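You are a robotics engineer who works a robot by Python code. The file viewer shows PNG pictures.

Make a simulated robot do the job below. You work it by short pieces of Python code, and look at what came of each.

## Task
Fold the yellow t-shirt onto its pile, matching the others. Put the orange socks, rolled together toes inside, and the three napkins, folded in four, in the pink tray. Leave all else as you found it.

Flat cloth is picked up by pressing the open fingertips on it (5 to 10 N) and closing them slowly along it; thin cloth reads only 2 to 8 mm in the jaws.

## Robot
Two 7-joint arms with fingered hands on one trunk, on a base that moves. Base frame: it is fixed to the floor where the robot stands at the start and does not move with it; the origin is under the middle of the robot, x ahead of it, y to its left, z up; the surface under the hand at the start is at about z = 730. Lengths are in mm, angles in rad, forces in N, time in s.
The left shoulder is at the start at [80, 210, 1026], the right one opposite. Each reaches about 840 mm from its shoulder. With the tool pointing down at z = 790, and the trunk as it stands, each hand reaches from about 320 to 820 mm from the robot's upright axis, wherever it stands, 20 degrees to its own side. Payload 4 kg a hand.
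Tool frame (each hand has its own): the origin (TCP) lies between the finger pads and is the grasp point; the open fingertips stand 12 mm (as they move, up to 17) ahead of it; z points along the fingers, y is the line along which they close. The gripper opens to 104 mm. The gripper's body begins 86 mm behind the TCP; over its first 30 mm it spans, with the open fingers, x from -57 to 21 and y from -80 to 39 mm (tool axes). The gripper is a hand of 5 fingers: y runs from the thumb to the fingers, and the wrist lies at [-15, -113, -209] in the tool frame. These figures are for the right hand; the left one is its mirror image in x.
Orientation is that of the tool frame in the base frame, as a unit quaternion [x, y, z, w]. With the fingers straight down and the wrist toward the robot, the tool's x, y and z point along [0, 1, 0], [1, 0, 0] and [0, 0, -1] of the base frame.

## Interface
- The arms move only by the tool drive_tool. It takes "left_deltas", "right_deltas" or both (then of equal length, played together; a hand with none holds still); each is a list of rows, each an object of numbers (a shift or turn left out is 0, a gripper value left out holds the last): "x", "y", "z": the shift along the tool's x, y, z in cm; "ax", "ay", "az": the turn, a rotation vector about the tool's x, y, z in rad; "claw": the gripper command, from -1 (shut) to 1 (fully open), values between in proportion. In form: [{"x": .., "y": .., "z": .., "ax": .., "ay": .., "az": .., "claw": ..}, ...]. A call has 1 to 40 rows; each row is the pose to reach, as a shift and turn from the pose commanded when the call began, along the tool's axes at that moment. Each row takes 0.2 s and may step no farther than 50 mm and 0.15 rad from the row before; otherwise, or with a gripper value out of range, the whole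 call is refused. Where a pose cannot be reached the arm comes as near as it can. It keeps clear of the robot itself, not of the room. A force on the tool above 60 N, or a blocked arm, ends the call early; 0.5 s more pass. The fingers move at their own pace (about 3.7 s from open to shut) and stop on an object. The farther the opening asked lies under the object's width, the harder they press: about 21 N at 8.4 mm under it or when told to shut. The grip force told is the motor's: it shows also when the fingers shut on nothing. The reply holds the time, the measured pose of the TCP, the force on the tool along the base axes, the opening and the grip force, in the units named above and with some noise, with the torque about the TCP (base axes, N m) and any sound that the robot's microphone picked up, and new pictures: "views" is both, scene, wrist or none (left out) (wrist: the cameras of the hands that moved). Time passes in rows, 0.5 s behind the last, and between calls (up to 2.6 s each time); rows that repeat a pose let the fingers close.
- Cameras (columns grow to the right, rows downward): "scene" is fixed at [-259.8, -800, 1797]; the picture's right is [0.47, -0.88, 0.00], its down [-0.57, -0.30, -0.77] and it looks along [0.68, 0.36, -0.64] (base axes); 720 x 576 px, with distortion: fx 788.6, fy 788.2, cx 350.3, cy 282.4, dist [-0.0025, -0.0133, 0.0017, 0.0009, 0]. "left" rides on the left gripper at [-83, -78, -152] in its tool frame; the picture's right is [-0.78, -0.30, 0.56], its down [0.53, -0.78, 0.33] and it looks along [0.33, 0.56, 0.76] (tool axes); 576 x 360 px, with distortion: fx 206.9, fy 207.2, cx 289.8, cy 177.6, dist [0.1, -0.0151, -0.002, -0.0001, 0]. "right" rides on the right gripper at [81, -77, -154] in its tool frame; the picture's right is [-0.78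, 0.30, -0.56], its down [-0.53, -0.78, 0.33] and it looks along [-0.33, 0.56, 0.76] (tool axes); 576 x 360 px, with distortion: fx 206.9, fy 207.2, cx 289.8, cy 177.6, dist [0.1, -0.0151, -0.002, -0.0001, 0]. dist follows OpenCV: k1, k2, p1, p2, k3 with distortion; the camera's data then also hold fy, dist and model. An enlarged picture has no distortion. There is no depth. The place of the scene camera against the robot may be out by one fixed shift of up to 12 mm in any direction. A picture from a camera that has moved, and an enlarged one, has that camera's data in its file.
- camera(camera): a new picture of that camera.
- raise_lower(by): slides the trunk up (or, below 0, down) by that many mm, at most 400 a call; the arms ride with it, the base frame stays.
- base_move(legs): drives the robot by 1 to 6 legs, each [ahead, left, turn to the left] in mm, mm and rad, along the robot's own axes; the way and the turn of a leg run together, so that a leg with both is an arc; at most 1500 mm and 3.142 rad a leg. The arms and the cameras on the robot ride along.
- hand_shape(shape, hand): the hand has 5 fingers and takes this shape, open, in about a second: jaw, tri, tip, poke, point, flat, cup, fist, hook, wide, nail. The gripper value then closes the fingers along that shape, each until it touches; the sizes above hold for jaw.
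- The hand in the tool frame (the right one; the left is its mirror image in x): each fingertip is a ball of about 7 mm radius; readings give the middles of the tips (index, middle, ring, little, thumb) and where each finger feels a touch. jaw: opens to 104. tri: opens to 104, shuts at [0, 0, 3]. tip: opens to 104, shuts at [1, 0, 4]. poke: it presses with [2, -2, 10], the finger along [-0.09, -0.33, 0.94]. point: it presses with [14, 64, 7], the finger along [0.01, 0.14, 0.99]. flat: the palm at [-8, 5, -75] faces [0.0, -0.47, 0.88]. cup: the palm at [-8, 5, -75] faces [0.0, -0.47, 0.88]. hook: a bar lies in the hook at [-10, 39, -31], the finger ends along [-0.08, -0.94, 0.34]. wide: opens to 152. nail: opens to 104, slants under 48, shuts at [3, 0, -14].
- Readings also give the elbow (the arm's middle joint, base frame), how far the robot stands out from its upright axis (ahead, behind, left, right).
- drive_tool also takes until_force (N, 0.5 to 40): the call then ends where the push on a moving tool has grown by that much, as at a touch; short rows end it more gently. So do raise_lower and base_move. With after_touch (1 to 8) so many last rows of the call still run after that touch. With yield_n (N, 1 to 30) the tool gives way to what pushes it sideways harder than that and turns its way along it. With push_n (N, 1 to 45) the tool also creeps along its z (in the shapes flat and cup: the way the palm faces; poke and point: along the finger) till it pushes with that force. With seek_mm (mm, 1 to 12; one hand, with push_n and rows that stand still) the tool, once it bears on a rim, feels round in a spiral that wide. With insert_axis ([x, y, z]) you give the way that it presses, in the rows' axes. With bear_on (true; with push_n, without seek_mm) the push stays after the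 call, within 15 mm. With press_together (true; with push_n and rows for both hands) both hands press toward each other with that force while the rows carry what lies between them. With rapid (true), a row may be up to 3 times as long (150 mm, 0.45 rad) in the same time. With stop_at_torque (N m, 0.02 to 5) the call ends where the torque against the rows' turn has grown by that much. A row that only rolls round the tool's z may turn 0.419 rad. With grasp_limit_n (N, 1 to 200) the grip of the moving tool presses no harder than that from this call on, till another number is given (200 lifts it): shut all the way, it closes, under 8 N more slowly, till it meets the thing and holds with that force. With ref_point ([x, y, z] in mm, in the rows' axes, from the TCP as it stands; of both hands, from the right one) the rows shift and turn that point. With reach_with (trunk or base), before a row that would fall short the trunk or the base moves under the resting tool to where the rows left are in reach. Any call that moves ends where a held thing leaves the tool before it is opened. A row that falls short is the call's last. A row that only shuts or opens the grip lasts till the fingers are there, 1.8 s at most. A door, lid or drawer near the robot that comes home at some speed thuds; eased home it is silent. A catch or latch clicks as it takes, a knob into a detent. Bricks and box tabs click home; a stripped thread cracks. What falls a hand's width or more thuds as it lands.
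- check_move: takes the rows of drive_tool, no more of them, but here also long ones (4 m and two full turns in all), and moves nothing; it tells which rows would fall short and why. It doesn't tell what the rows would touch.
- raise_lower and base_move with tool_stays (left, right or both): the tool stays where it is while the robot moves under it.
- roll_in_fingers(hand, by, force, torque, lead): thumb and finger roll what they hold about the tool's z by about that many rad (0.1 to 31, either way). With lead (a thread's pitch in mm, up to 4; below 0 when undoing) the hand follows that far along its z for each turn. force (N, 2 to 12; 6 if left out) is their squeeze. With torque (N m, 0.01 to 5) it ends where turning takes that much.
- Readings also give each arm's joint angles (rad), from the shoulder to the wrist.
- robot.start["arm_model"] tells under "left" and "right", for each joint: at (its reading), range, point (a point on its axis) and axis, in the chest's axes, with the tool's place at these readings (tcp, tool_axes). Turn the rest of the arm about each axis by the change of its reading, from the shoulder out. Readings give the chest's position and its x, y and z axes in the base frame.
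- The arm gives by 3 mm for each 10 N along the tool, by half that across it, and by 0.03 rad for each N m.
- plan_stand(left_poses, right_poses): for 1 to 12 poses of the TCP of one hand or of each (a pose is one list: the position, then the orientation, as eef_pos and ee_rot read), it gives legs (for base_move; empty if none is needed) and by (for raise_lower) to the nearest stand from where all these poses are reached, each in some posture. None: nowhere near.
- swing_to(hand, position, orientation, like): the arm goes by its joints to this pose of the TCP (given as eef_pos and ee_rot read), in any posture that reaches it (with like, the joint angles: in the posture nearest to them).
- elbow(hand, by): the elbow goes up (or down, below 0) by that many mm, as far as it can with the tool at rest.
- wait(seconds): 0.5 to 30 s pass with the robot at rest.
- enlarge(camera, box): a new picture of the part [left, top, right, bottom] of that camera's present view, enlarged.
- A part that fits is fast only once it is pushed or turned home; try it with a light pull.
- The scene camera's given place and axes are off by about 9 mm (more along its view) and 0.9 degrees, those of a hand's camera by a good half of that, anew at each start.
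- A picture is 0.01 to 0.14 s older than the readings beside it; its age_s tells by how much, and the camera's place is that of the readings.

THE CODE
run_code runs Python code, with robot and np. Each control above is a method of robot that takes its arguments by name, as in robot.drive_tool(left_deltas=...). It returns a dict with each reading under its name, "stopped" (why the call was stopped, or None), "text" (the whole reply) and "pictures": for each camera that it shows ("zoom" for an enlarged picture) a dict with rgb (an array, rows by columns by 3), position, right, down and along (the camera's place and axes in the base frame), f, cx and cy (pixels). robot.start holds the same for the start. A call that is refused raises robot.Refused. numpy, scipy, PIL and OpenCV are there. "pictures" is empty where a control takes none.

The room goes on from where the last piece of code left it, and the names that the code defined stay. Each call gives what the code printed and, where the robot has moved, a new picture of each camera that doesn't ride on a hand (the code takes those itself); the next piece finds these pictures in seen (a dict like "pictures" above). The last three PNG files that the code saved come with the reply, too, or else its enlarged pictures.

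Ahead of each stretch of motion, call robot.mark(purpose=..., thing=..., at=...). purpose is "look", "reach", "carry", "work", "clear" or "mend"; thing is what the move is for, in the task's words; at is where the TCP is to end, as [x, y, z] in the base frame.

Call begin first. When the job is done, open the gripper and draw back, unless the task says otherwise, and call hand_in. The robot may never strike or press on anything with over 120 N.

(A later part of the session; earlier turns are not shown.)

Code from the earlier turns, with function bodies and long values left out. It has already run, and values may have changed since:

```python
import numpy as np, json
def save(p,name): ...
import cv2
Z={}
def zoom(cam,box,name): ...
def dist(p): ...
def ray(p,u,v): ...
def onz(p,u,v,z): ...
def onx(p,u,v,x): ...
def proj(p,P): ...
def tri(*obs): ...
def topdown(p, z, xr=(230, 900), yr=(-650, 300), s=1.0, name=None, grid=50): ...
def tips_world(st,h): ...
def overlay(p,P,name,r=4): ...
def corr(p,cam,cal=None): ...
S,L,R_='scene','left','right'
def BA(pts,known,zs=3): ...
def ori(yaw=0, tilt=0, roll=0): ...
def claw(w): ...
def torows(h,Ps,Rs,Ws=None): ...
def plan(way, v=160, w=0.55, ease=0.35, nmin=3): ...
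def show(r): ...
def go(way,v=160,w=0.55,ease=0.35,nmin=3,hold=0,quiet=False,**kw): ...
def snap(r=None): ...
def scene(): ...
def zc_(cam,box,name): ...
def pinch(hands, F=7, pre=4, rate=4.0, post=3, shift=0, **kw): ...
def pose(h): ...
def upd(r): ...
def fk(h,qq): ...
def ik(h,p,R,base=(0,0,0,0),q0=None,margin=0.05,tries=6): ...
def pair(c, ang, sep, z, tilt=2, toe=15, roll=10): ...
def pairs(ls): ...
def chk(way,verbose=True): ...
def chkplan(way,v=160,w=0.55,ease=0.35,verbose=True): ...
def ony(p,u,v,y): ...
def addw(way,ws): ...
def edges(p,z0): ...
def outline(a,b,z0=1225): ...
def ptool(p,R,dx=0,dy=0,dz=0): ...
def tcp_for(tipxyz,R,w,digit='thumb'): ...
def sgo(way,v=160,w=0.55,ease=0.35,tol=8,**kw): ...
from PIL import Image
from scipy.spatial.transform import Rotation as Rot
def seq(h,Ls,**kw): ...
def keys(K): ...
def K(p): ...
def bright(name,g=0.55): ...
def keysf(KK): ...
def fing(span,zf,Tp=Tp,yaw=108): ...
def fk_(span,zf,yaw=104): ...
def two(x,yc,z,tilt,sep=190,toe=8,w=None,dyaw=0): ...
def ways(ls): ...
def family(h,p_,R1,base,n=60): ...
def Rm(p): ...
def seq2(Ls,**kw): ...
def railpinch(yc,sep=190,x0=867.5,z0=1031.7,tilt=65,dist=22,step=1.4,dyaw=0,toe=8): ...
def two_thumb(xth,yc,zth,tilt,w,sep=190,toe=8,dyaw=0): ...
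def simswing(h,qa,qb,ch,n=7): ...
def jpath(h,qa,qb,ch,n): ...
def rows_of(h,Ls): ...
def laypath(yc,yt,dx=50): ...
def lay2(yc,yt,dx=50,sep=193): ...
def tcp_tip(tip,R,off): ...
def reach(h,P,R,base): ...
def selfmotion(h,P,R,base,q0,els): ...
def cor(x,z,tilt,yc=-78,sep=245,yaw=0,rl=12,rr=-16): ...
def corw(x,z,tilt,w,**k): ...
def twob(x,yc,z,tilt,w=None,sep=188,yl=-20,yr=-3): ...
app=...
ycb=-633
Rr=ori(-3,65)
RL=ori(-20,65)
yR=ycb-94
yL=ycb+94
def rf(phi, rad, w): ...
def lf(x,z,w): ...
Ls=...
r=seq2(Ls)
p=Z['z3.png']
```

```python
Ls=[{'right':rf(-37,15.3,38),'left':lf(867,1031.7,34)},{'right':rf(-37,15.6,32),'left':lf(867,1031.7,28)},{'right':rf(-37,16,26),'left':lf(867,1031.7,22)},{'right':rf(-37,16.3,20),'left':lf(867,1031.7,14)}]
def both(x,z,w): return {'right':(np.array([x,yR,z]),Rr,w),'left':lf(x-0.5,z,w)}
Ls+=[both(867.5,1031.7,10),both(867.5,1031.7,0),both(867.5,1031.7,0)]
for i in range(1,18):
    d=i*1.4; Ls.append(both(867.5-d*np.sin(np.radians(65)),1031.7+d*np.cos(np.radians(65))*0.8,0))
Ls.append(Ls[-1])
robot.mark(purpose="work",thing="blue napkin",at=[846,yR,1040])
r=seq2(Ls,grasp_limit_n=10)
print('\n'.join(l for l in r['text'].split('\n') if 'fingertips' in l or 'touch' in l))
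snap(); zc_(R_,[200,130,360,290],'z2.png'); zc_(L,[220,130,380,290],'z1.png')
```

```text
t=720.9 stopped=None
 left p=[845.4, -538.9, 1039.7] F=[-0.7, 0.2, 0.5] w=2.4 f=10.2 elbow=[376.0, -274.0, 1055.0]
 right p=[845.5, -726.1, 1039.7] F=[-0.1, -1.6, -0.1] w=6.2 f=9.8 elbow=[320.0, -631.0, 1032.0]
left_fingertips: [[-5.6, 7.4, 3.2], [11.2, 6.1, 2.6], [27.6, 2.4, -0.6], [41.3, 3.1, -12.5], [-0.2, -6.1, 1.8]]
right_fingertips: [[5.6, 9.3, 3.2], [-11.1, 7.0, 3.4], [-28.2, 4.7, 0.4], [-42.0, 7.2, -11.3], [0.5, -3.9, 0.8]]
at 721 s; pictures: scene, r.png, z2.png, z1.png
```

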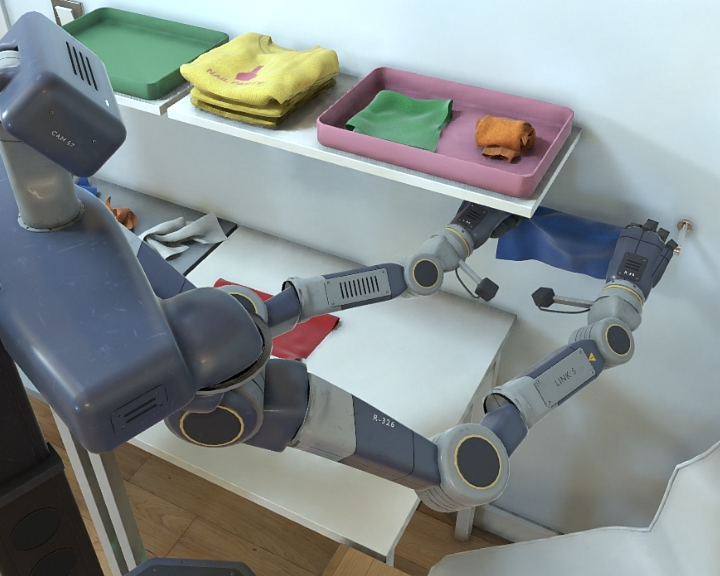

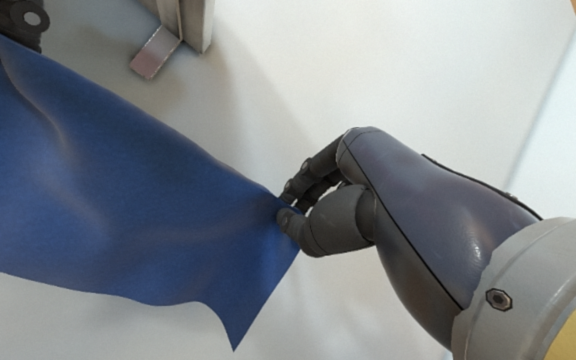

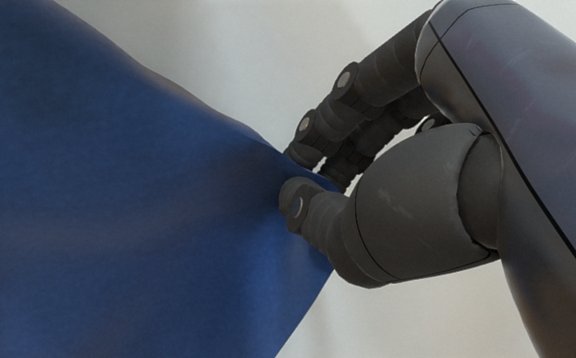

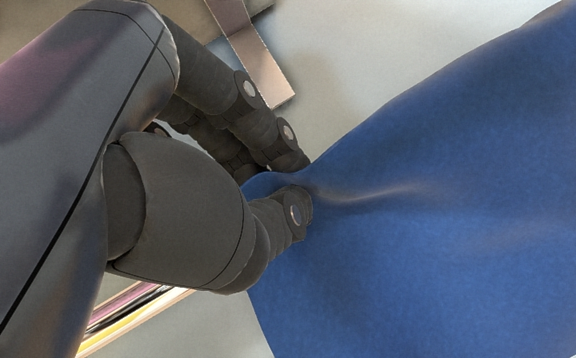

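```python
yb=-388
def lay3(x0):
    return [twob(800,ycb,1040,65),twob(735,ycb+12,1030,62),twob(705,-540,978,45,sep=190,yl=-19,yr=-2),twob(x0+40,-440,922,28,sep=192,yl=-17,yr=0),twob(x0+4,yb-4,886,14,sep=192,yl=-15,yr=1)],\
           [twob(x0+2,yb,858,12,sep=192,yl=-15,yr=1),twob(x0+48,yb,812,10,sep=192,yl=-14,yr=2),twob(x0+98,yb,772,8,sep=192,yl=-13,yr=3),twob(x0+132,yb,750,8,sep=192,yl=-12,yr=4)]
for x0 in (610,625,640):
    A_,B_=lay3(x0); ok=chkplan(ways(A_+B_)); print(x0,ok)
    if ok: break
if ok:
    robot.mark(purpose="carry",thing="blue napkin",at=[x0+132,yb-96,750])
    r=sgo(ways(A_[:2]),v=90,grasp_limit_n=20)
    r=sgo(ways(A_[2:]),v=140); print(r['left_joint angles'],r['right_joint angles'])
    snap(); print(chkplan(ways(B_)))
```

```text
610 True
t=723.7 stopped=None
 left p=[735.6, -526.4, 1029.2] F=[-1.7, 0.1, 1.7] w=0.7 f=20.1 elbow=[266.0, -262.0, 1052.0]
 right p=[735.2, -714.1, 1029.1] F=[0.1, -2.4, 0.2] w=3.7 f=20.1 elbow=[202.0, -649.0, 1013.0]
t=729.2 stopped=None
 left p=[613.4, -296.5, 886.2] F=[-0.7, -0.8, 0.1] w=0.7 f=19.7 elbow=[334.0, -46.0, 869.0]
 right p=[614.9, -488.1, 886.2] F=[-1.5, -0.9, -0.2] w=3.5 f=20.2 elbow=[237.0, -688.0, 1162.0]
[-1.246, 0.229, 0.527, 2.012, 2.447, 1.478, -2.56] [1.03, 1.536, -1.976, 1.983, 0.469, -0.634, 1.22]
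True
at 730 s; pictures: scene, l.png, r.png
```

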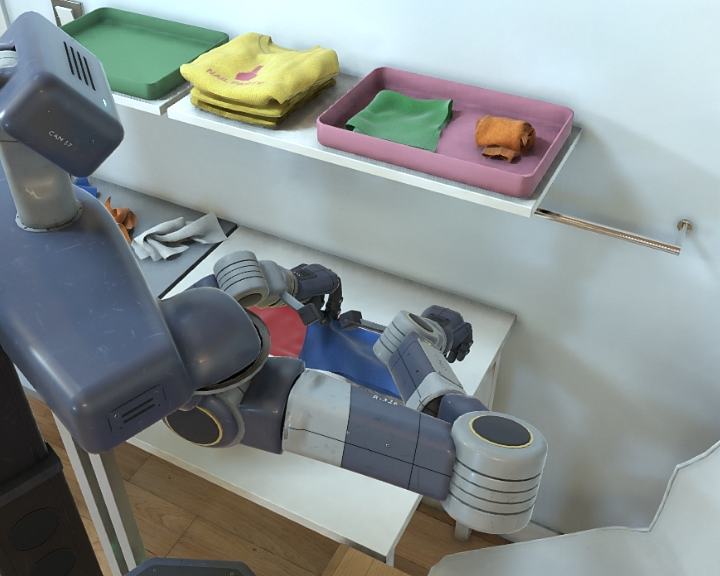

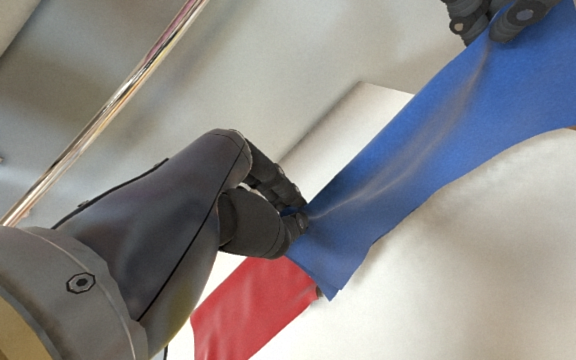

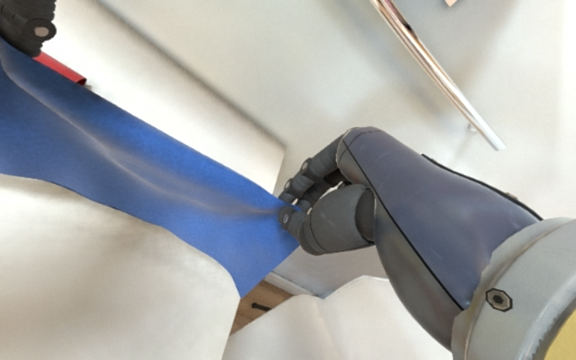

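```python
robot.mark(purpose="work",thing="blue napkin",at=[x0+132,yb-96,750])
r=sgo(ways(B_),v=90); print(r['left_joint angles'],r['right_joint angles'])
snap(); topdown(Z['left'],732,(560,820),(-560,-200),2,'td.png',25); topdown(Z['right'],732,(560,820),(-560,-200),2,'td2.png',25); zc_(S,[280,270,500,440],'z3.png')
```

```text
t=733.3 stopped=None
 left p=[742.1, -292.4, 749.2] F=[0.9, -2.1, 0.0] w=0.4 f=20.3 elbow=[361.0, -85.0, 876.0]
 right p=[742.0, -483.5, 749.5] F=[-1.9, 0.1, 0.7] w=3.5 f=19.9 elbow=[383.0, -623.0, 1115.0]
[-0.911, 0.356, 0.661, 1.445, 2.601, 1.005, -2.69] [0.496, 1.375, -2.154, 1.204, 0.717, -0.312, 1.082]
at 734 s; pictures: scene, td.png, td2.png, z3.png
```

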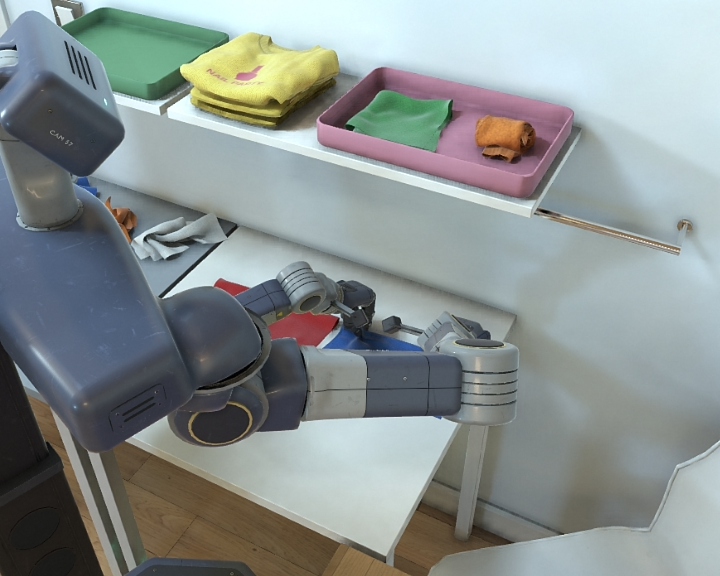

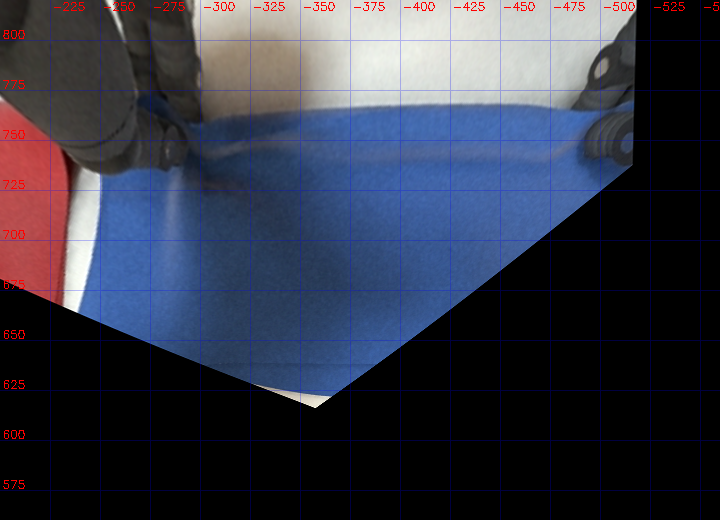

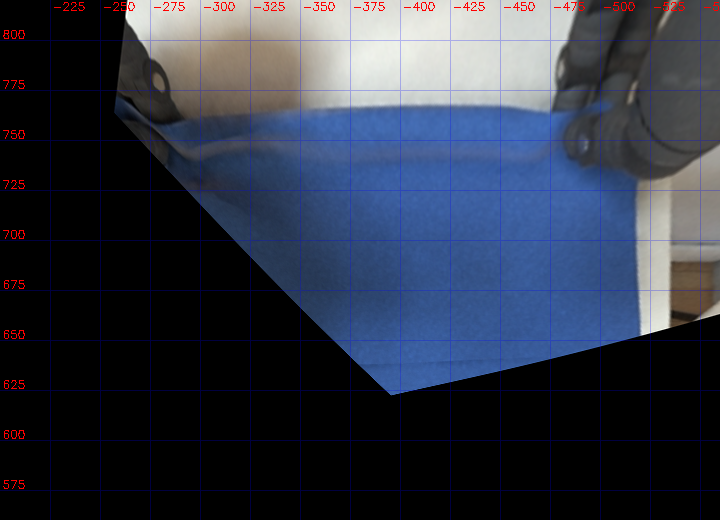

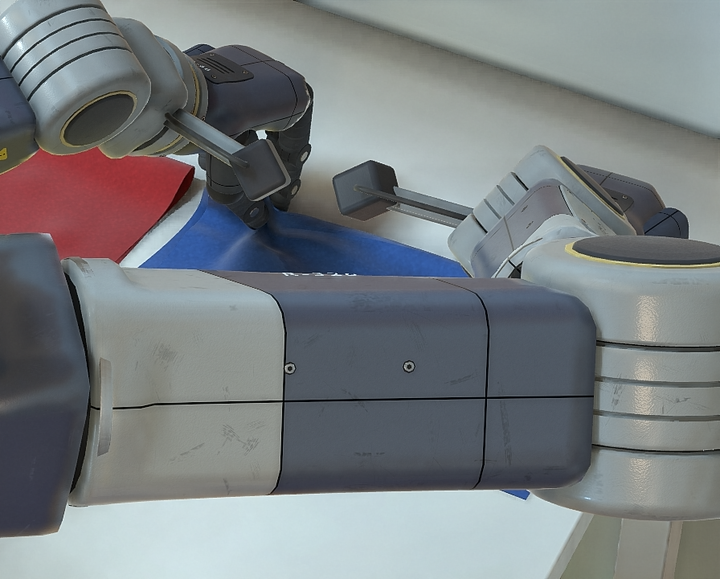

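```python
robot.mark(purpose="clear",thing="blue napkin",at=[705,-484,815])
tt=lambda x,z,w: two_thumb(x,yb,z,8,w,192,8,-4)
Ls=[tt(734.5+1.2*i,746.5,5.5*i) for i in range(1,8)]+[tt(743,756,42),tt(740,775,46),tt(726,795,50),tt(703,808,54),tt(680,812,56)]
r=seq2(Ls,grasp_limit_n=200); print(r['left_joint angles'],r['right_joint angles'])
snap(); topdown(Z['left'],732,(560,820),(-560,-200),2,'td.png',25); topdown(Z['right'],732,(560,820),(-560,-200),2,'td2.png',25)
```

```text
t=736.4 stopped=None
 left p=[713.3, -298.5, 820.0] F=[0.1, -1.8, 0.6] w=54.8 f=0.0 elbow=[356.0, -94.0, 881.0]
 right p=[714.2, -482.8, 819.6] F=[-1.6, 0.1, -0.2] w=55.0 f=0.1 elbow=[356.0, -646.0, 1168.0]
[-0.991, 0.387, 0.644, 1.651, 2.573, 1.23, -2.712] [0.613, 1.548, -2.117, 1.466, 0.78, -0.405, 1.096]
at 736 s; pictures: scene, r.png, td.png, td2.png
```

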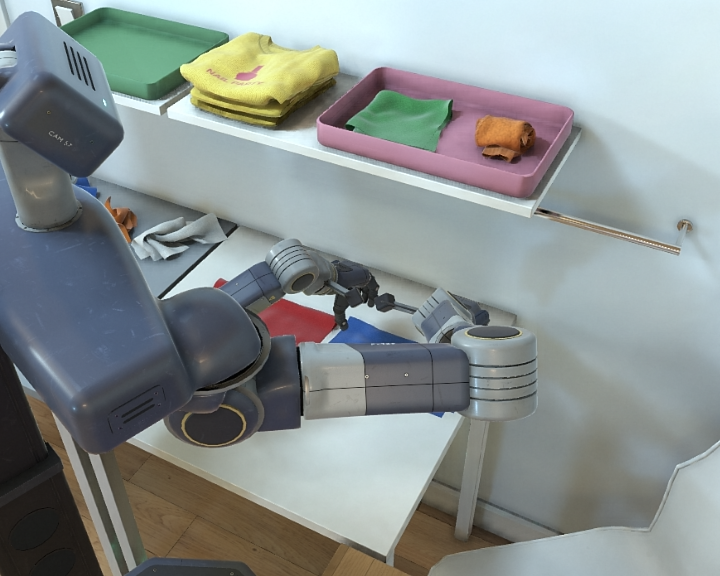

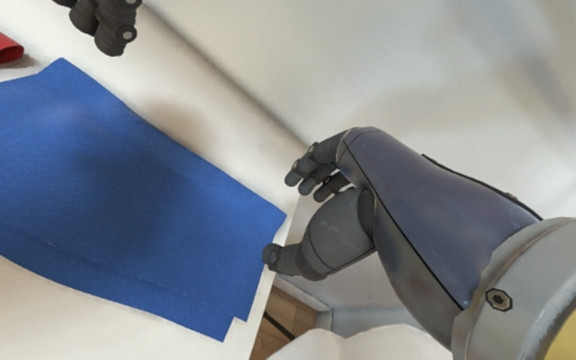

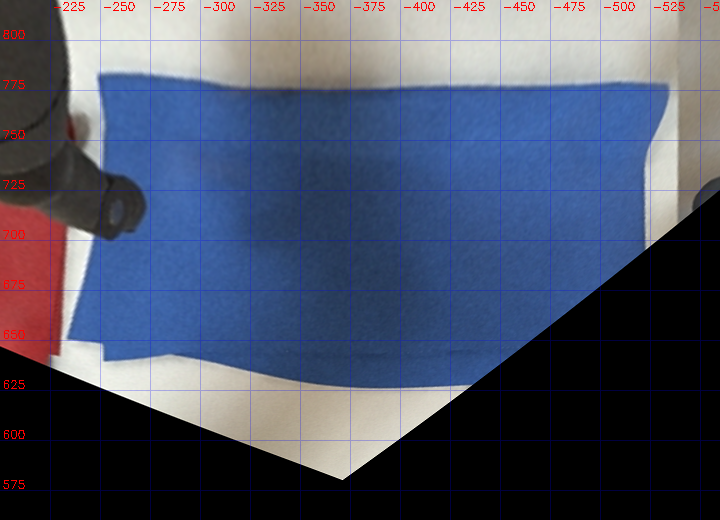

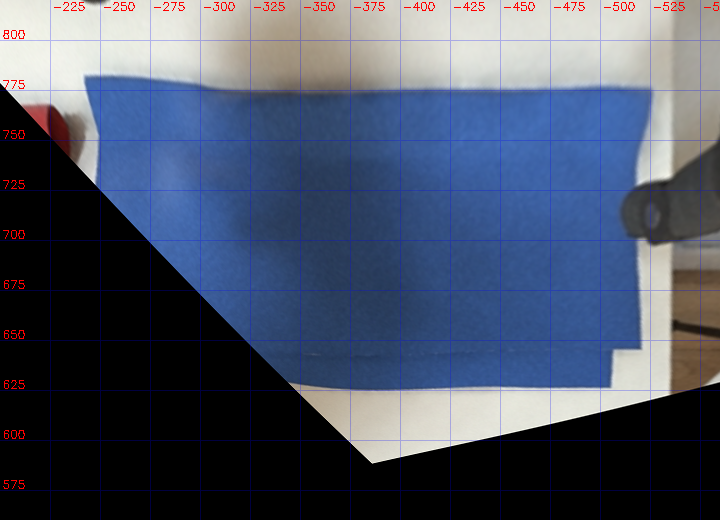

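```python
base=(199.5,-164.1,-20.2,140); Rb=Rot.from_euler('z',base[2],degrees=True); o=np.array([199.9,-167,1164.4])
def simsw(h,qa,qb,n=9):
    for t_ in np.linspace(0,1,n):
        P_,M_,pts_=fk(h,qa*(1-t_)+qb*t_); M=Rb.as_matrix()@M_
        cam=Rb.apply(P_)+o+M@np.array([-83 if h=='left' else 81,-78,-152])
        print('   tcp',np.round(Rb.apply(P_)+o),'elbow',np.round(Rb.apply(pts_[3])+o),'wrist',np.round(Rb.apply(pts_[5])+o),'z',np.round(M[:,2],2),'cam',cam.round())
qa=np.array(r['left_joint angles'])
for P,Rr_ in (([697,-91,800],ori(-90,0)),([660,-110,830],ori(-70,10))):
  for q0 in ([-0.34,0.62,0.42,1.63,-0.99,-1.6,1.04],[-0.8,0.9,0.8,1.8,-1.5,-1.5,0.8]):
    e,qb,el=ik('left',P,Rr_,base,q0=q0,tries=1); print(e,qb,el); simsw('left',qa,qb)
```

```text
0.0 [ 0.13  0.41  0.34  1.56  0.55 -1.96 -1.45] [444. -21. 881.]
   tcp [ 714. -297.  821.] elbow [357. -94. 881.] wrist [ 577. -252. 1012.] z [ 0.14 -0.04 -0.99] cam [ 600. -357.  961.]
   tcp [ 815. -264.  904.] elbow [372. -92. 881.] wrist [ 606. -228. 1012.] z [ 0.56 -0.07 -0.82] cam [ 658. -332.  987.]
   tcp [ 866. -243.  997.] elbow [386. -88. 881.] wrist [ 632. -200. 1012.] z [ 0.84 -0.09 -0.53] cam [ 687. -305. 1009.]
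   tcp [ 874. -249. 1062.] elbow [399. -81. 881.] wrist [ 655. -169. 1012.] z [ 0.95 -0.18 -0.26] cam [ 694. -282. 1013.]
   tcp [ 860. -271. 1074.] elbow [411. -73. 881.] wrist [ 675. -136. 1012.] z [ 0.92 -0.35 -0.16] cam [ 690. -252.  994.]
   tcp [ 840. -285. 1028.] elbow [422. -63. 881.] wrist [ 691. -100. 1011.] z [ 0.83 -0.49 -0.28] cam [ 680. -207.  962.]
   tcp [ 813. -262.  942.] elbow [432. -52. 881.] wrist [ 703.  -62. 1011.] z [ 0.66 -0.49 -0.57] cam [ 663. -145.  936.]
   tcp [ 768. -193.  854.] elbow [440. -39. 882.] wrist [ 711.  -23. 1011.] z [ 0.39 -0.29 -0.87] cam [640. -77. 931.]
   tcp [697. -96. 801.] elbow [445. -25. 882.] wrist [ 714.   17. 1010.] z [-0.  0. -1.] cam [615. -18. 953.]
0.0 [ 0.13  0.41  0.34  1.56  0.55 -1.96 -1.45] [444. -21. 881.]
   tcp [ 714. -297.  821.] elbow [357. -94. 881.] wrist [ 577. -252. 1012.] z [ 0.14 -0.04 -0.99] cam [ 600. -357.  961.]
   tcp [ 815. -264.  904.] elbow [372. -92. 881.] wrist [ 606. -228. 1012.] z [ 0.56 -0.07 -0.82] cam [ 658. -332.  987.]
   tcp [ 866. -243.  997.] elbow [386. -88. 881.] wrist [ 632. -200. 1012.] z [ 0.84 -0.09 -0.53] cam [ 687. -305. 1009.]
   tcp [ 874. -249. 1062.] elbow [399. -81. 881.] wrist [ 655. -169. 1012.] z [ 0.95 -0.18 -0.26] cam [ 694. -282. 1013.]
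   tcp [ 860. -271. 1074.] elbow [411. -73. 881.] wrist [ 675. -136. 1012.] z [ 0.92 -0.35 -0.16] cam [ 690. -252.  994.]
   tcp [ 840. -285. 1028.] elbow [422. -63. 881.] wrist [ 691. -100. 1011.] z [ 0.83 -0.49 -0.28] cam [ 680. -207.  962.]
   tcp [ 813. -262.  942.] elbow [432. -52. 881.] wrist [ 703.  -62. 1011.] z [ 0.66 -0.49 -0.57] cam [ 663. -145.  936.]
   tcp [ 768. -193.  854.] elbow [440. -39. 882.] wrist [ 711.  -23. 1011.] z [ 0.39 -0.29 -0.87] cam [640. -77. 931.]
   tcp [697. -96. 801.] elbow [445. -25. 882.] wrist [ 714.   17. 1010.] z [-0.  0. -1.] cam [615. -18. 953.]
0.0 [-0.11  0.16  0.62  1.91  0.72 -1.77 -1.13] [369. -17. 865.]
   tcp [ 714. -297.  821.] elbow [357. -94. 881.] wrist [ 577. -252. 1012.] z [ 0.14 -0.04 -0.99] cam [ 600. -357.  961.]
   tcp [ 808. -254.  901.] elbow [366. -85. 878.] wrist [ 600. -218. 1012.] z [ 0.55 -0.09 -0.83] cam [ 654. -321.  991.]
   tcp [ 852. -219.  993.] elbow [372. -75. 875.] wrist [ 617. -182. 1012.] z [ 0.83 -0.12 -0.55] cam [ 676. -285. 1019.]
   tcp [ 853. -210. 1064.] elbow [376. -65. 873.] wrist [ 630. -145. 1013.] z [ 0.94 -0.21 -0.28] cam [ 672. -255. 1030.]
   tcp [ 832. -224. 1089.] elbow [378. -54. 871.] wrist [ 638. -107. 1013.] z [ 0.92 -0.36 -0.15] cam [ 655. -225. 1020.]
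   tcp [ 804. -239. 1059.] elbow [379. -45. 869.] wrist [ 641.  -70. 1014.] z [ 0.83 -0.5  -0.24] cam [ 633. -187.  994.]
   tcp [ 773. -230.  987.] elbow [377. -36. 868.] wrist [ 639.  -34. 1016.] z [ 0.68 -0.53 -0.51] cam [ 607. -139.  970.]
   tcp [ 730. -184.  901.] elbow [375. -27. 867.] wrist [ 633.    0. 1017.] z [ 0.44 -0.4  -0.81] cam [577. -87. 959.]
   tcp [ 663. -110.  832.] elbow [370. -20. 866.] wrist [ 623.   33. 1019.] z [ 0.07 -0.16 -0.98] cam [548. -43. 967.]
0.0 [-0.54  0.27  1.13  1.91  0.6  -1.86 -1.24] [377. -59. 872.]
   tcp [ 714. -297.  821.] elbow [357. -94. 881.] wrist [ 577. -252. 1012.] z [ 0.14 -0.04 -0.99] cam [ 600. -357.  961.]
   tcp [ 807. -255.  901.] elbow [361. -90. 879.] wrist [ 598. -219. 1012.] z [ 0.55 -0.09 -0.83] cam [ 653. -323.  990.]
   tcp [ 850. -219.  993.] elbow [364. -87. 878.] wrist [ 615. -185. 1012.] z [ 0.83 -0.11 -0.55] cam [ 675. -287. 1018.]
   tcp [ 853. -209. 1063.] elbow [367. -83. 877.] wrist [ 628. -149. 1013.] z [ 0.94 -0.18 -0.28] cam [ 672. -258. 1028.]
   tcp [ 833. -223. 1088.] elbow [370. -79. 876.] wrist [ 636. -112. 1013.] z [ 0.94 -0.32 -0.15] cam [ 657. -229. 1017.]
   tcp [ 808. -238. 1058.] elbow [373. -75. 875.] wrist [ 639.  -75. 1014.] z [ 0.85 -0.46 -0.24] cam [ 637. -192.  990.]
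   tcp [ 778. -230.  985.] elbow [375. -71. 875.] wrist [ 638.  -39. 1015.] z [ 0.71 -0.5  -0.5 ] cam [ 610. -143.  965.]
   tcp [ 733. -185.  899.] elbow [376. -67. 874.] wrist [ 633.   -4. 1017.] z [ 0.45 -0.38 -0.81] cam [579. -90. 956.]
   tcp [ 661. -115.  833.] elbow [378. -63. 873.] wrist [ 624.   30. 1019.] z [ 0.07 -0.17 -0.98] cam [547. -45. 968.]
at 736 s; pictures: none, as the robot has not moved
```

```python
D=290
def chainL(yd,yt,tl):
    return [([705,-200,810],ori(-50,4),60),([697,-91,775],ori(-90,0),60),([697,-91,745],ori(-90,0),60),([692,-95,852],ori(-88,0)),([610,-140,885],ori(-60,4)),([600,-230,1000],ori(yd-10,yt)),
            ([640,-320,1295-D],ori(yd,yt)),([740,-328,1275-D],ori(yd,yt)),([800,-328,1250-D],ori(yd,tl)),([850,-328,1215-D],ori(yd,tl)),([875,-328,1235-D],ori(yd,tl))]
for yd,yt,tl in ((0,0,0),(0,12,8),(-10,12,8),(-20,12,8)):
    print(yd,yt,chkplan({'left':chainL(yd,yt,tl)}))
chR=[([708,-440,810],ori(45,4),60),([701,-381,775],ori(90,0),60),([701,-381,745],ori(90,0),60),([695,-383,852],ori(88,0)),([610,-400,885],ori(55,4)),([600,-400,1000],ori(10,8)),([640,-335,1295-D],ori(0,8)),([740,-330,1275-D],ori(0,8)),([800,-330,1250-D],ori(0,5)),([850,-330,1210-D],ori(0,5)),([875,-330,1235-D],ori(0,5))]
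print('right',chkplan({'right':chR}))
```

```text
left hand would fall short: row 3, 4, 5, 6, 7, 8, 9, 10, 11, 12, 13, 14, 15, 16, 17, 18, 19, 20, 21, 22, 23, 24, 25, 26, 27, 28, 29 (row 3: joint 5, 7 at its end (1 is at the shoulder); short by 3.0 mm and 0.017 rad; another posture of the arm reaches the last pose; with reach_with the robot looks for a place from which the rows are in reach)
0 0 False
left hand would fall short: row 3, 4, 5, 6, 7, 8, 9, 10, 11, 12, 13, 14, 15, 16, 17, 18, 19, 20, 21, 22, 23, 24, 25, 26 (row 3: joint 5, 7 at its end (1 is at the shoulder); short by 3.0 mm and 0.017 rad; another posture of the arm reaches the last pose; with reach_with the robot looks for a place from which the rows are in reach)
0 12 False
left hand would fall short: row 3, 4, 5, 6, 7, 8, 9, 10, 11, 12, 13, 14, 15, 16, 17, 18, 19, 20, 21, 22, 23, 24, 25, 26 (row 3: joint 5, 7 at its end (1 is at the shoulder); short by 4.0 mm and 0.017 rad; another posture of the arm reaches the last pose; with reach_with the robot looks for a place from which the rows are in reach)
-10 12 False
left hand would fall short: row 3, 4, 5, 6, 7, 8, 9, 10, 11, 12, 13, 14, 15, 16, 17, 18, 19, 20, 21, 22, 23, 24, 25, 26, 27 (row 3: joint 5, 7 at its end (1 is at the shoulder); short by 3.0 mm and 0.017 rad; another posture of the arm reaches the last pose; with reach_with the robot looks for a place from which the rows are in reach)
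-20 12 False
right True
at 736 s; pictures: scene
```

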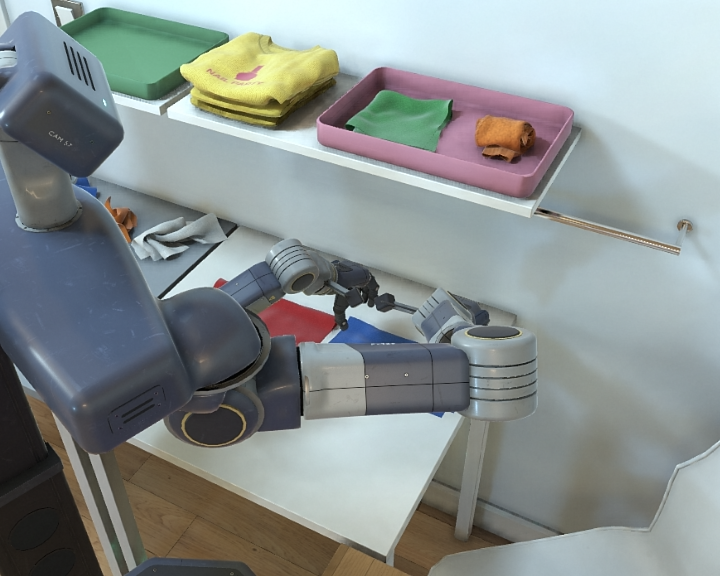

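```python
hp=np.array([[0,0,12],[0,45,10],[45,40,-10],[0,-45,10],[0,41,-90],[57,39,-100],[-21,39,-129],[0,-80,-100],[-83,-78,-152]],float)
def clear_sw(qa,qb,n=15):
    m=1e9; Ln=0; prev=None
    for t_ in np.linspace(0,1,n):
        P_,M_,pts_=fk('left',qa*(1-t_)+qb*t_); M=Rb.as_matrix()@M_; P=Rb.apply(P_)+o; Q=P+hp@M.T
        d_rail=np.hypot(Q[:,0]-868,Q[:,2]-1031).min()-20
        d_shelf=np.hypot(np.maximum(689-Q[:,0],0),np.maximum(1142-Q[:,2],0)).min()-12
        m=min(m,d_rail,d_shelf,Q[:,2].min()-745,930-Q[:,0].max())
        if prev is not None: Ln+=np.linalg.norm(P-prev)
        prev=P
    return m,Ln
rng=np.random.default_rng(1); res=[]
for k in range(160):
    P=[rng.uniform(560,690),rng.uniform(-220,-40),rng.uniform(790,880)]; ya=rng.uniform(-90,-20); ti=rng.uniform(0,50)
    e,qb,el=ik('left',P,ori(ya,ti),base,q0=[-0.6,0.25,0.8,1.9,0.7,-1.2,-1.0],tries=1)
    if e<1 and qb[5]<-0.3 and el[2]>830:
        m,Ln=clear_sw(qa,qb); res.append((round(m),round(Ln+np.linalg.norm(np.array(P)-[697,-91,775])),np.round(P),round(ya),round(ti),qb,el))
res.sort(key=lambda x:(-min(x[0],45),x[1]))
for x in res[:8]: print(x)
```

```text
(59, 599, array([ 601., -116.,  877.]), -36, 40, array([-0.15, -0.8 ,  0.29,  2.28,  1.31, -0.37, -1.16]), array([143., 112., 969.]))
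(60, 609, array([633., -57., 868.]), -25, 47, array([ 0.34, -0.71,  0.22,  2.13,  1.72, -0.61, -1.65]), array([136.,   7., 949.]))
(46, 630, array([ 607., -120.,  873.]), -90, 8, array([-1.68, -0.63,  1.77,  1.99,  1.34, -1.54, -0.86]), array([406., 172., 919.]))
(42, 564, array([642., -72., 874.]), -79, 41, array([-1.18, -0.4 ,  1.72,  1.7 ,  1.75, -1.54, -1.38]), array([322., 120., 886.]))
(41, 647, array([ 622., -151.,  845.]), -72, 5, array([-1.68, -0.47,  1.66,  2.04,  0.95, -1.43, -0.59]), array([388., 136., 895.]))
(40, 621, array([ 596., -144.,  833.]), -34, 32, array([-0.06, -0.72,  0.06,  2.22,  0.68, -0.37, -0.69]), array([152.,  91., 951.]))
(40, 637, array([616., -63., 825.]), -55, 47, array([ 0.04, -0.43,  0.67,  1.81,  1.74, -1.28, -1.64]), array([211.,  38., 897.]))
(39, 564, array([ 633., -150.,  861.]), -48, 43, array([-0.18, -0.53,  0.4 ,  2.07,  1.47, -0.67, -1.33]), array([198.,  86., 914.]))
at 736 s; pictures: none, as the robot has not moved
```

```python
e,qb,el=ik('left',[636,-75,872],ori(-78,40),base,q0=[-1.1,-0.42,1.62,1.72,1.72,-1.5,-1.38],tries=1); print(e,qb,el,clear_sw(qa,qb)); simsw('left',qa,qb,7)
if clear_sw(qa,qb)[0]>38:
    robot.mark(purpose="reach",thing="red napkin",at=[697,-91,745])
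    r=upd(robot.swing_to(hand='left',position=[636,-75,872],orientation=list(ori(-78,40).as_quat()),like=[float(v) for v in qb])); show(r); print(r['left_joint angles'])
    def chainL(yd,yt,tl):
        return [([670,-85,820],ori(-85,18),60),([697,-91,772],ori(-90,0),60),([697,-91,745],ori(-90,0),60),([692,-97,850],ori(-84,5)),([615,-140,885],ori(-55,8)),([600,-200,1000],ori(yd-15,yt)),
            ([640,-320,1295-D],ori(yd,yt)),([740,-328,1275-D],ori(yd,yt)),([800,-328,1250-D],ori(yd,tl)),([850,-328,1215-D],ori(yd,tl)),([875,-328,1235-D],ori(yd,tl))]
    print(chkplan({'left':chainL(0,10,5)}))
```

```text
0.0 [-1.11 -0.41  1.63  1.74  1.75 -1.5  -1.37] [313. 124. 888.] (np.float64(37.199153819162525), np.float64(455.33622802656356))
   tcp [ 714. -297.  821.] elbow [357. -94. 881.] wrist [ 577. -252. 1012.] z [ 0.14 -0.04 -0.99] cam [ 600. -357.  961.]
   tcp [ 792. -243.  845.] elbow [346. -59. 871.] wrist [ 594. -197.  969.] z [ 0.48 -0.13 -0.87] cam [ 643. -303.  947.]
   tcp [ 831. -196.  892.] elbow [335. -24. 865.] wrist [ 605. -134.  938.] z [ 0.73 -0.23 -0.64] cam [ 654. -242.  943.]
   tcp [ 825. -171.  933.] elbow [327.  13. 864.] wrist [612. -65. 920.] z [ 0.81 -0.39 -0.43] cam [ 636. -181.  937.]
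   tcp [ 783. -160.  944.] elbow [321.  49. 868.] wrist [614.   6. 918.] z [ 0.71 -0.59 -0.38] cam [ 600. -112.  926.]
   tcp [ 717. -138.  917.] elbow [317.  85. 876.] wrist [612.  75. 931.] z [ 0.47 -0.72 -0.52] cam [560. -31. 921.]
   tcp [637. -81. 875.] elbow [314. 120. 888.] wrist [606. 140. 960.] z [ 0.13 -0.64 -0.76] cam [523.  57. 940.]
at 736 s; pictures: none, as the robot has not moved
```

```python
robot.mark(purpose="reach",thing="red napkin",at=[697,-91,745])
r=upd(robot.swing_to(hand='left',position=[636,-75,872],orientation=list(ori(-78,40).as_quat()),like=[float(v) for v in qb])); show(r); print(r['left_joint angles'])
def chainL(yd,yt,tl):
    return [([670,-85,820],ori(-85,18),60),([697,-91,772],ori(-90,0),60),([697,-91,745],ori(-90,0),60),([692,-97,850],ori(-84,5)),([615,-140,885],ori(-55,8)),([600,-200,1000],ori(yd-15,yt)),
        ([640,-320,1295-D],ori(yd,yt)),([740,-328,1275-D],ori(yd,yt)),([800,-328,1250-D],ori(yd,tl)),([850,-328,1215-D],ori(yd,tl)),([875,-328,1235-D],ori(yd,tl))]
print(chkplan({'left':chainL(0,10,5)[:6]}))
```

```text
t=741.0 stopped=None
 left p=[636.5, -74.6, 871.8] F=[-0.5, -1.8, 0.7] w=55.0 f=0.0 elbow=[310.0, 142.0, 900.0]
 right p=[714.8, -482.2, 819.5] F=[-2.3, -0.3, 0.2] w=55.0 f=0.0 elbow=[357.0, -646.0, 1169.0]
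[-1.105, -0.487, 1.58, 1.728, 1.815, -1.449, -1.395]
left hand would fall short: row 20, 21, 22, 23, 24 (row 20: joint 1 at its end (1 is at the shoulder); short by 12.0 mm and 0.07 rad; another posture of the arm reaches the last pose; with reach_with the robot looks for a place from which the rows are in reach)
False
at 741 s; pictures: scene
```

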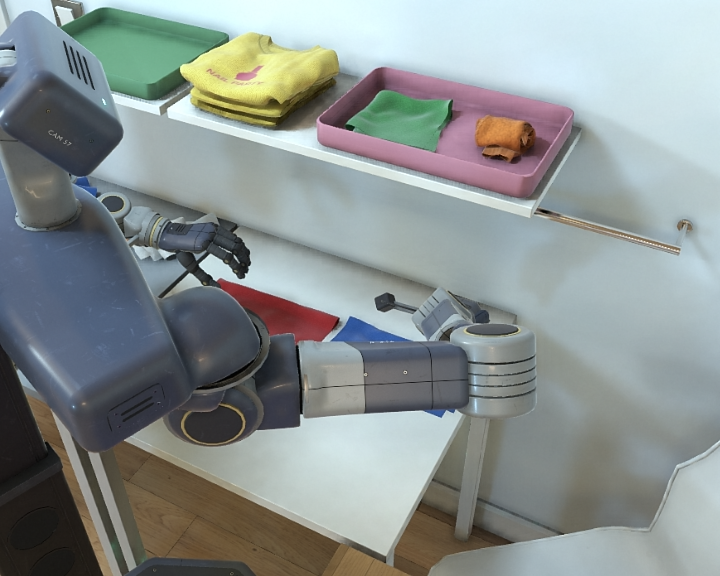

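```python
robot.mark(purpose="reach",thing="red and blue napkins",at=[701,-381,745])
way={'left':[([670,-85,822],ori(-85,18),60),([697,-91,775],ori(-90,0.5),62)],'right':[([708,-435,808],ori(48,4),60),([701,-381,775],ori(90,0.5),62)]}
r=sgo(way,v=130,w=0.7); print(r['left_joint angles'],r['right_joint angles'])
snap(); topdown(Z['left'],732,(560,820),(-300,80),2,'td.png',25); topdown(Z['right'],732,(560,820),(-560,-180),2,'td2.png',25)
```

```text
t=744.9 stopped=None
 left p=[697.2, -90.9, 775.1] F=[-0.9, -1.3, -0.7] w=61.4 f=0.2 elbow=[462.0, 195.0, 963.0]
 right p=[701.5, -381.6, 775.2] F=[-0.3, 0.3, 0.0] w=62.3 f=0.1 elbow=[458.0, -541.0, 1136.0]
[-1.854, -0.841, 1.646, 1.527, 1.41, -1.262, -1.1] [0.126, 1.435, -2.225, 0.656, -0.367, 1.122, 1.328]
at 745 s; pictures: scene, r.png, td.png, td2.png
```

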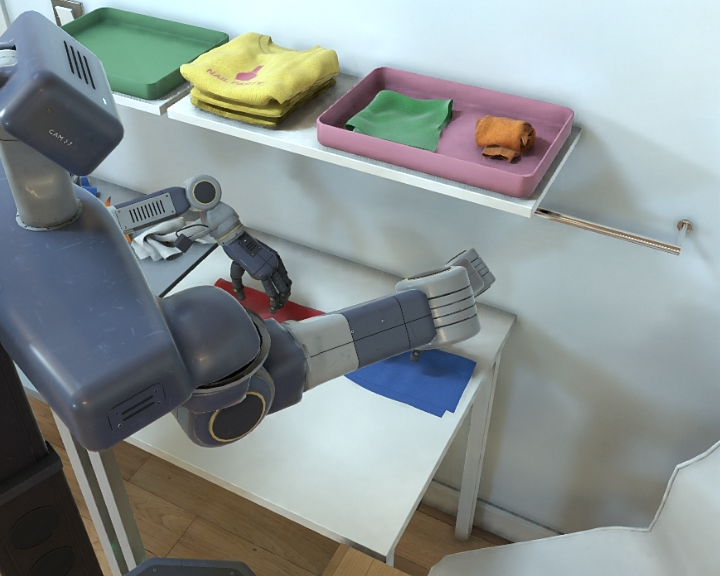

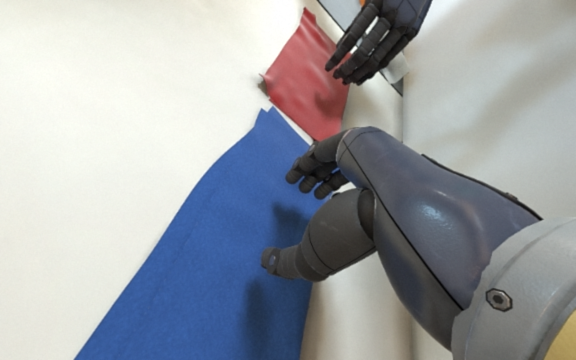

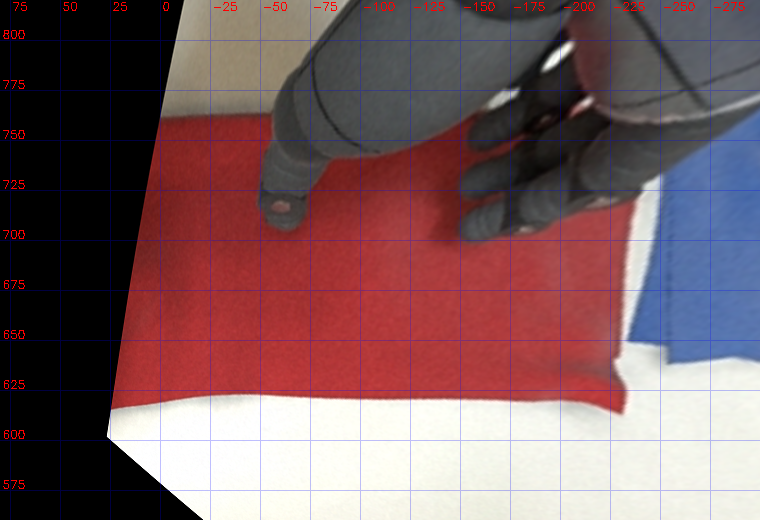

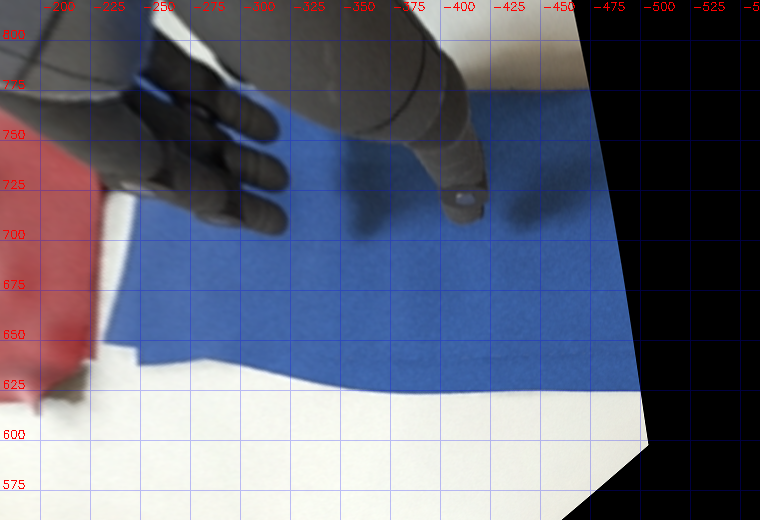

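```python
def tray(yc,yd,yt,tl,D=290): return [([640,yc+5,1295-D],ori(yd,yt)),([740,yc,1275-D],ori(yd,yt)),([800,yc,1250-D],ori(yd,tl)),([850,yc,1215-D],ori(yd,tl)),([875,yc,1235-D],ori(yd,tl))]
print('right'); print(chkplan({'right':[([701,-381,745],ori(90,0)),([695,-383,852],ori(88,0)),([610,-400,885],ori(55,4)),([600,-400,1000],ori(10,8))]+tray(-330,0,8,5)}))
pre=[([697,-91,745],ori(-90,0)),([692,-97,850],ori(-84,5))]
for nm,mid in {'a':[([615,-110,885],ori(-60,8)),([600,-100,1000],ori(-50,12)),([600,-240,1005],ori(-20,12))],
               'b':[([615,-80,885],ori(-40,10)),([600,-60,990],ori(-15,15)),([600,-220,1005],ori(-5,12))],
               'c':[([620,-150,885],ori(-75,8)),([600,-200,990],ori(-60,12)),([605,-300,1005],ori(-30,12))],
               'd':[([620,-120,885],ori(-50,20)),([610,-130,990],ori(-25,28)),([610,-250,1005],ori(-8,25))]}.items():
    print(nm,chkplan({'left':pre+mid+tray(-328,0,12,6)}))
```

```text
right
right hand would fall short: row 19, 20, 21, 22, 23, 24, 25, 26, 27, 28, 29, 30 (row 19: joint 5, 7 at its end (1 is at the shoulder); short by 18.0 mm and 0.052 rad; another posture of the arm reaches the last pose; with reach_with the robot looks for a place from which the rows are in reach)
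False
left hand would fall short: row 15, 16, 17, 18, 19, 20, 21, 22, 23, 24, 25, 26, 27, 28, 29, 30 (row 15: joint 1, 2 at its end (1 is at the shoulder); short by 10.0 mm and 0.035 rad; another posture of the arm reaches the last pose; with reach_with the robot looks for a place from which the rows are in reach)
a False
left hand would fall short: row 14, 15, 16, 17, 18, 19, 20, 21, 22, 23, 24, 25, 26, 27, 28, 29, 30, 31, 32, 33, 34 (row 14: the arm would meet the robot's body; short by 5.0 mm and 0.017 rad; another posture of the arm reaches the last pose; with reach_with the robot looks for a place from which the rows are in reach)
b False
left hand would fall short: row 11, 12, 13, 14, 15, 16, 17, 18, 19, 20, 21, 22, 23, 24, 25, 26, 27, 28, 29, 30, 31 (row 11: joint 1, 2 at its end (1 is at the shoulder); short by 7.0 mm and 0.017 rad; another posture of the arm reaches the last pose; with reach_with the robot looks for a place from which the rows are in reach)
c False
left hand would fall short: row 14, 15, 16, 17, 18, 19, 20, 21, 22, 23 (row 14: the arm would meet the robot's body; short by 20.0 mm and 0.07 rad; another posture of the arm reaches the last pose; with reach_with the robot looks for a place from which the rows are in reach)
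d False
at 745 s; pictures: scene
```

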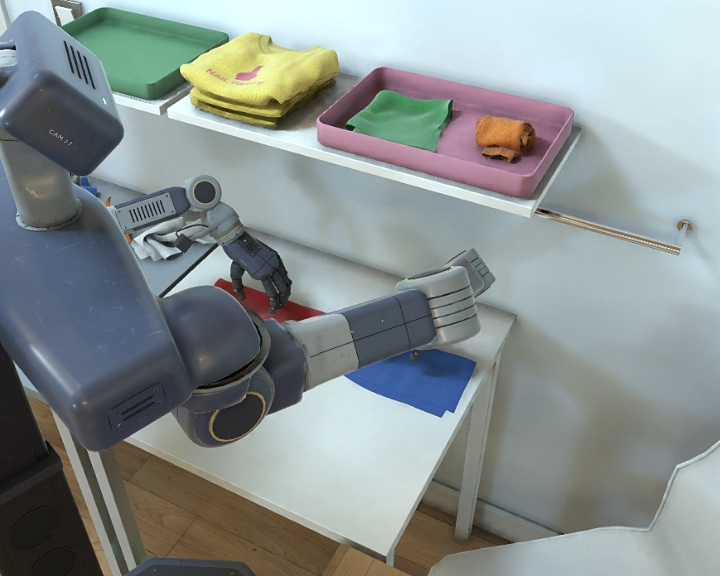

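```python
def okpath(h,wp): return chkplan({h:wp},verbose=False)
rng=np.random.default_rng(0); goodR=[]
for k in range(40):
    a=([rng.uniform(660,715),rng.uniform(-460,-380),rng.uniform(850,865)],ori(rng.uniform(35,70),rng.uniform(0,12)))
    pr=[rng.uniform(590,625),rng.uniform(-500,-380),rng.uniform(868,900),rng.uniform(-5,30),rng.uniform(0,20)]
    b=(pr[:3],ori(pr[3],pr[4])); c=([605,rng.uniform(-450,-350),990],ori(rng.uniform(-5,10),10))
    wp=[([701,-381,745],ori(90,0)),([698,-385,845],ori(85,0)),a,b,c]
    if okpath('right',wp+tray(-330,0,8,5)): goodR.append((wp,np.round(a[0]),np.round(pr),np.round(c[0])))
print(len(goodR)); [print(g[1:]) for g in goodR[:8]]
goodL=[]
for k in range(60):
    pa=[rng.uniform(640,700),rng.uniform(-200,-90),rng.uniform(850,865),rng.uniform(-70,-20),rng.uniform(0,15)]
    pb=[rng.uniform(590,625),rng.uniform(-260,-120),rng.uniform(868,900),rng.uniform(-30,10),rng.uniform(0,20)]
    pc_=[605,rng.uniform(-300,-200),990,rng.uniform(-15,10),rng.uniform(8,20)]
    wp=[([697,-91,745],ori(-90,0)),([695,-95,845],ori(-82,2))]+[(p_[:3],ori(p_[3],p_[4])) for p_ in (pa,pb,pc_)]
    if okpath('left',wp+tray(-328,0,12,6)): goodL.append((wp,np.round(pa),np.round(pb),np.round(pc_)))
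print(len(goodL)); [print(g[1:]) for g in goodL[:8]]
```

```text
0
44
(array([ 662., -137.,  858.,  -52.,   10.]), array([ 614., -182.,  880.,   -5.,   12.]), array([ 605., -266.,  990.,   -7.,   15.]))
(array([ 677., -133.,  856.,  -42.,   15.]), array([ 605., -142.,  871.,    5.,   19.]), array([ 605., -274.,  990.,  -15.,   14.]))
(array([651., -93., 863., -22.,   9.]), array([ 608., -143.,  889.,  -20.,   19.]), array([ 605., -256.,  990.,    4.,   14.]))
(array([ 649., -169.,  861.,  -42.,   13.]), array([ 606., -203.,  878.,  -21.,   13.]), array([ 605., -274.,  990.,    7.,   11.]))
(array([ 684., -112.,  859.,  -63.,    1.]), array([ 601., -130.,  883.,    6.,    9.]), array([ 605., -224.,  990.,   -3.,   17.]))
(array([ 659., -102.,  854.,  -70.,   11.]), array([ 614., -168.,  890.,   -7.,    2.]), array([ 605., -233.,  990.,  -15.,   10.]))
(array([ 665., -158.,  852.,  -49.,    9.]), array([ 603., -161.,  875.,  -24.,   15.]), array([ 605., -233.,  990.,   -4.,   10.]))
(array([ 663., -146.,  857.,  -29.,    3.]), array([ 620., -136.,  870.,  -30.,    6.]), array([ 605., -260.,  990.,    9.,    9.]))
at 745 s; pictures: scene
```

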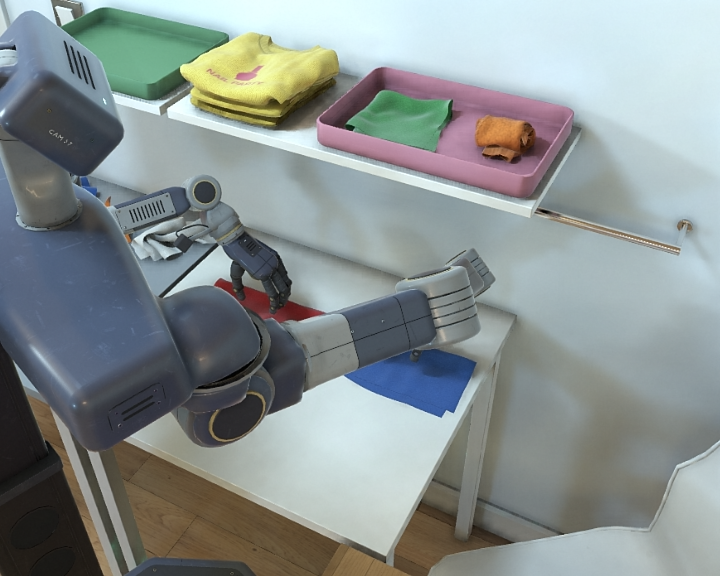

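```python
goodR=[]; rng=np.random.default_rng(2)
for k in range(150):
    pa=[rng.uniform(640,705),rng.uniform(-460,-380),rng.uniform(850,872),rng.uniform(25,65),rng.uniform(5,30)]
    pb=[rng.uniform(595,640),rng.uniform(-500,-380),rng.uniform(868,900),rng.uniform(-15,15),rng.uniform(5,30)]
    pc_=[605,rng.uniform(-450,-350),990,rng.uniform(-5,5),12]
    wp=[([701,-381,745],ori(90,0)),([698,-385,845],ori(85,0))]+[(p_[:3],ori(p_[3],p_[4])) for p_ in (pa,pb,pc_)]
    if okpath('right',wp+tray(-330,0,8,5)): goodR.append((wp,np.round(pa),np.round(pb),np.round(pc_)))
print(len(goodR)); [print(g[1:]) for g in goodR[:12]]
```

```text
42
(array([ 657., -436.,  868.,   29.,   20.]), array([ 628., -477.,  870.,   -7.,   21.]), array([ 605., -394.,  990.,   -3.,   12.]))
(array([ 668., -406.,  859.,   50.,   29.]), array([ 626., -453.,  874.,   -5.,   18.]), array([ 605., -361.,  990.,    3.,   12.]))
(array([ 689., -414.,  864.,   45.,   29.]), array([ 605., -417.,  886.,  -14.,   12.]), array([ 605., -357.,  990.,    3.,   12.]))
(array([ 671., -413.,  864.,   53.,   27.]), array([ 606., -482.,  880.,    2.,   29.]), array([ 605., -379.,  990.,    2.,   12.]))
(array([ 652., -422.,  854.,   57.,   20.]), array([ 608., -383.,  879.,    5.,   23.]), array([ 605., -423.,  990.,   -5.,   12.]))
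(array([ 662., -421.,  852.,   37.,   23.]), array([ 600., -444.,  876.,  -10.,    8.]), array([ 605., -369.,  990.,    2.,   12.]))
(array([ 674., -434.,  872.,   37.,   23.]), array([ 623., -417.,  871.,    1.,   30.]), array([ 605., -394.,  990.,   -3.,   12.]))
(array([ 677., -393.,  854.,   55.,   26.]), array([ 632., -410.,  882.,  -14.,   21.]), array([ 605., -447.,  990.,   -4.,   12.]))
(array([ 667., -450.,  860.,   59.,    9.]), array([ 631., -380.,  869.,   -2.,   23.]), array([ 605., -377.,  990.,   -2.,   12.]))
(array([ 697., -411.,  871.,   50.,   28.]), array([ 618., -443.,  886.,  -15.,   24.]), array([ 605., -436.,  990.,    4.,   12.]))
(array([ 677., -426.,  859.,   31.,   26.]), array([ 617., -396.,  869.,   -1.,   14.]), array([ 605., -366.,  990.,    2.,   12.]))
(array([ 674., -447.,  865.,   61.,   24.]), array([ 639., -429.,  878.,   -8.,   25.]), array([ 605., -369.,  990.,    1.,   12.]))
at 745 s; pictures: scene
```

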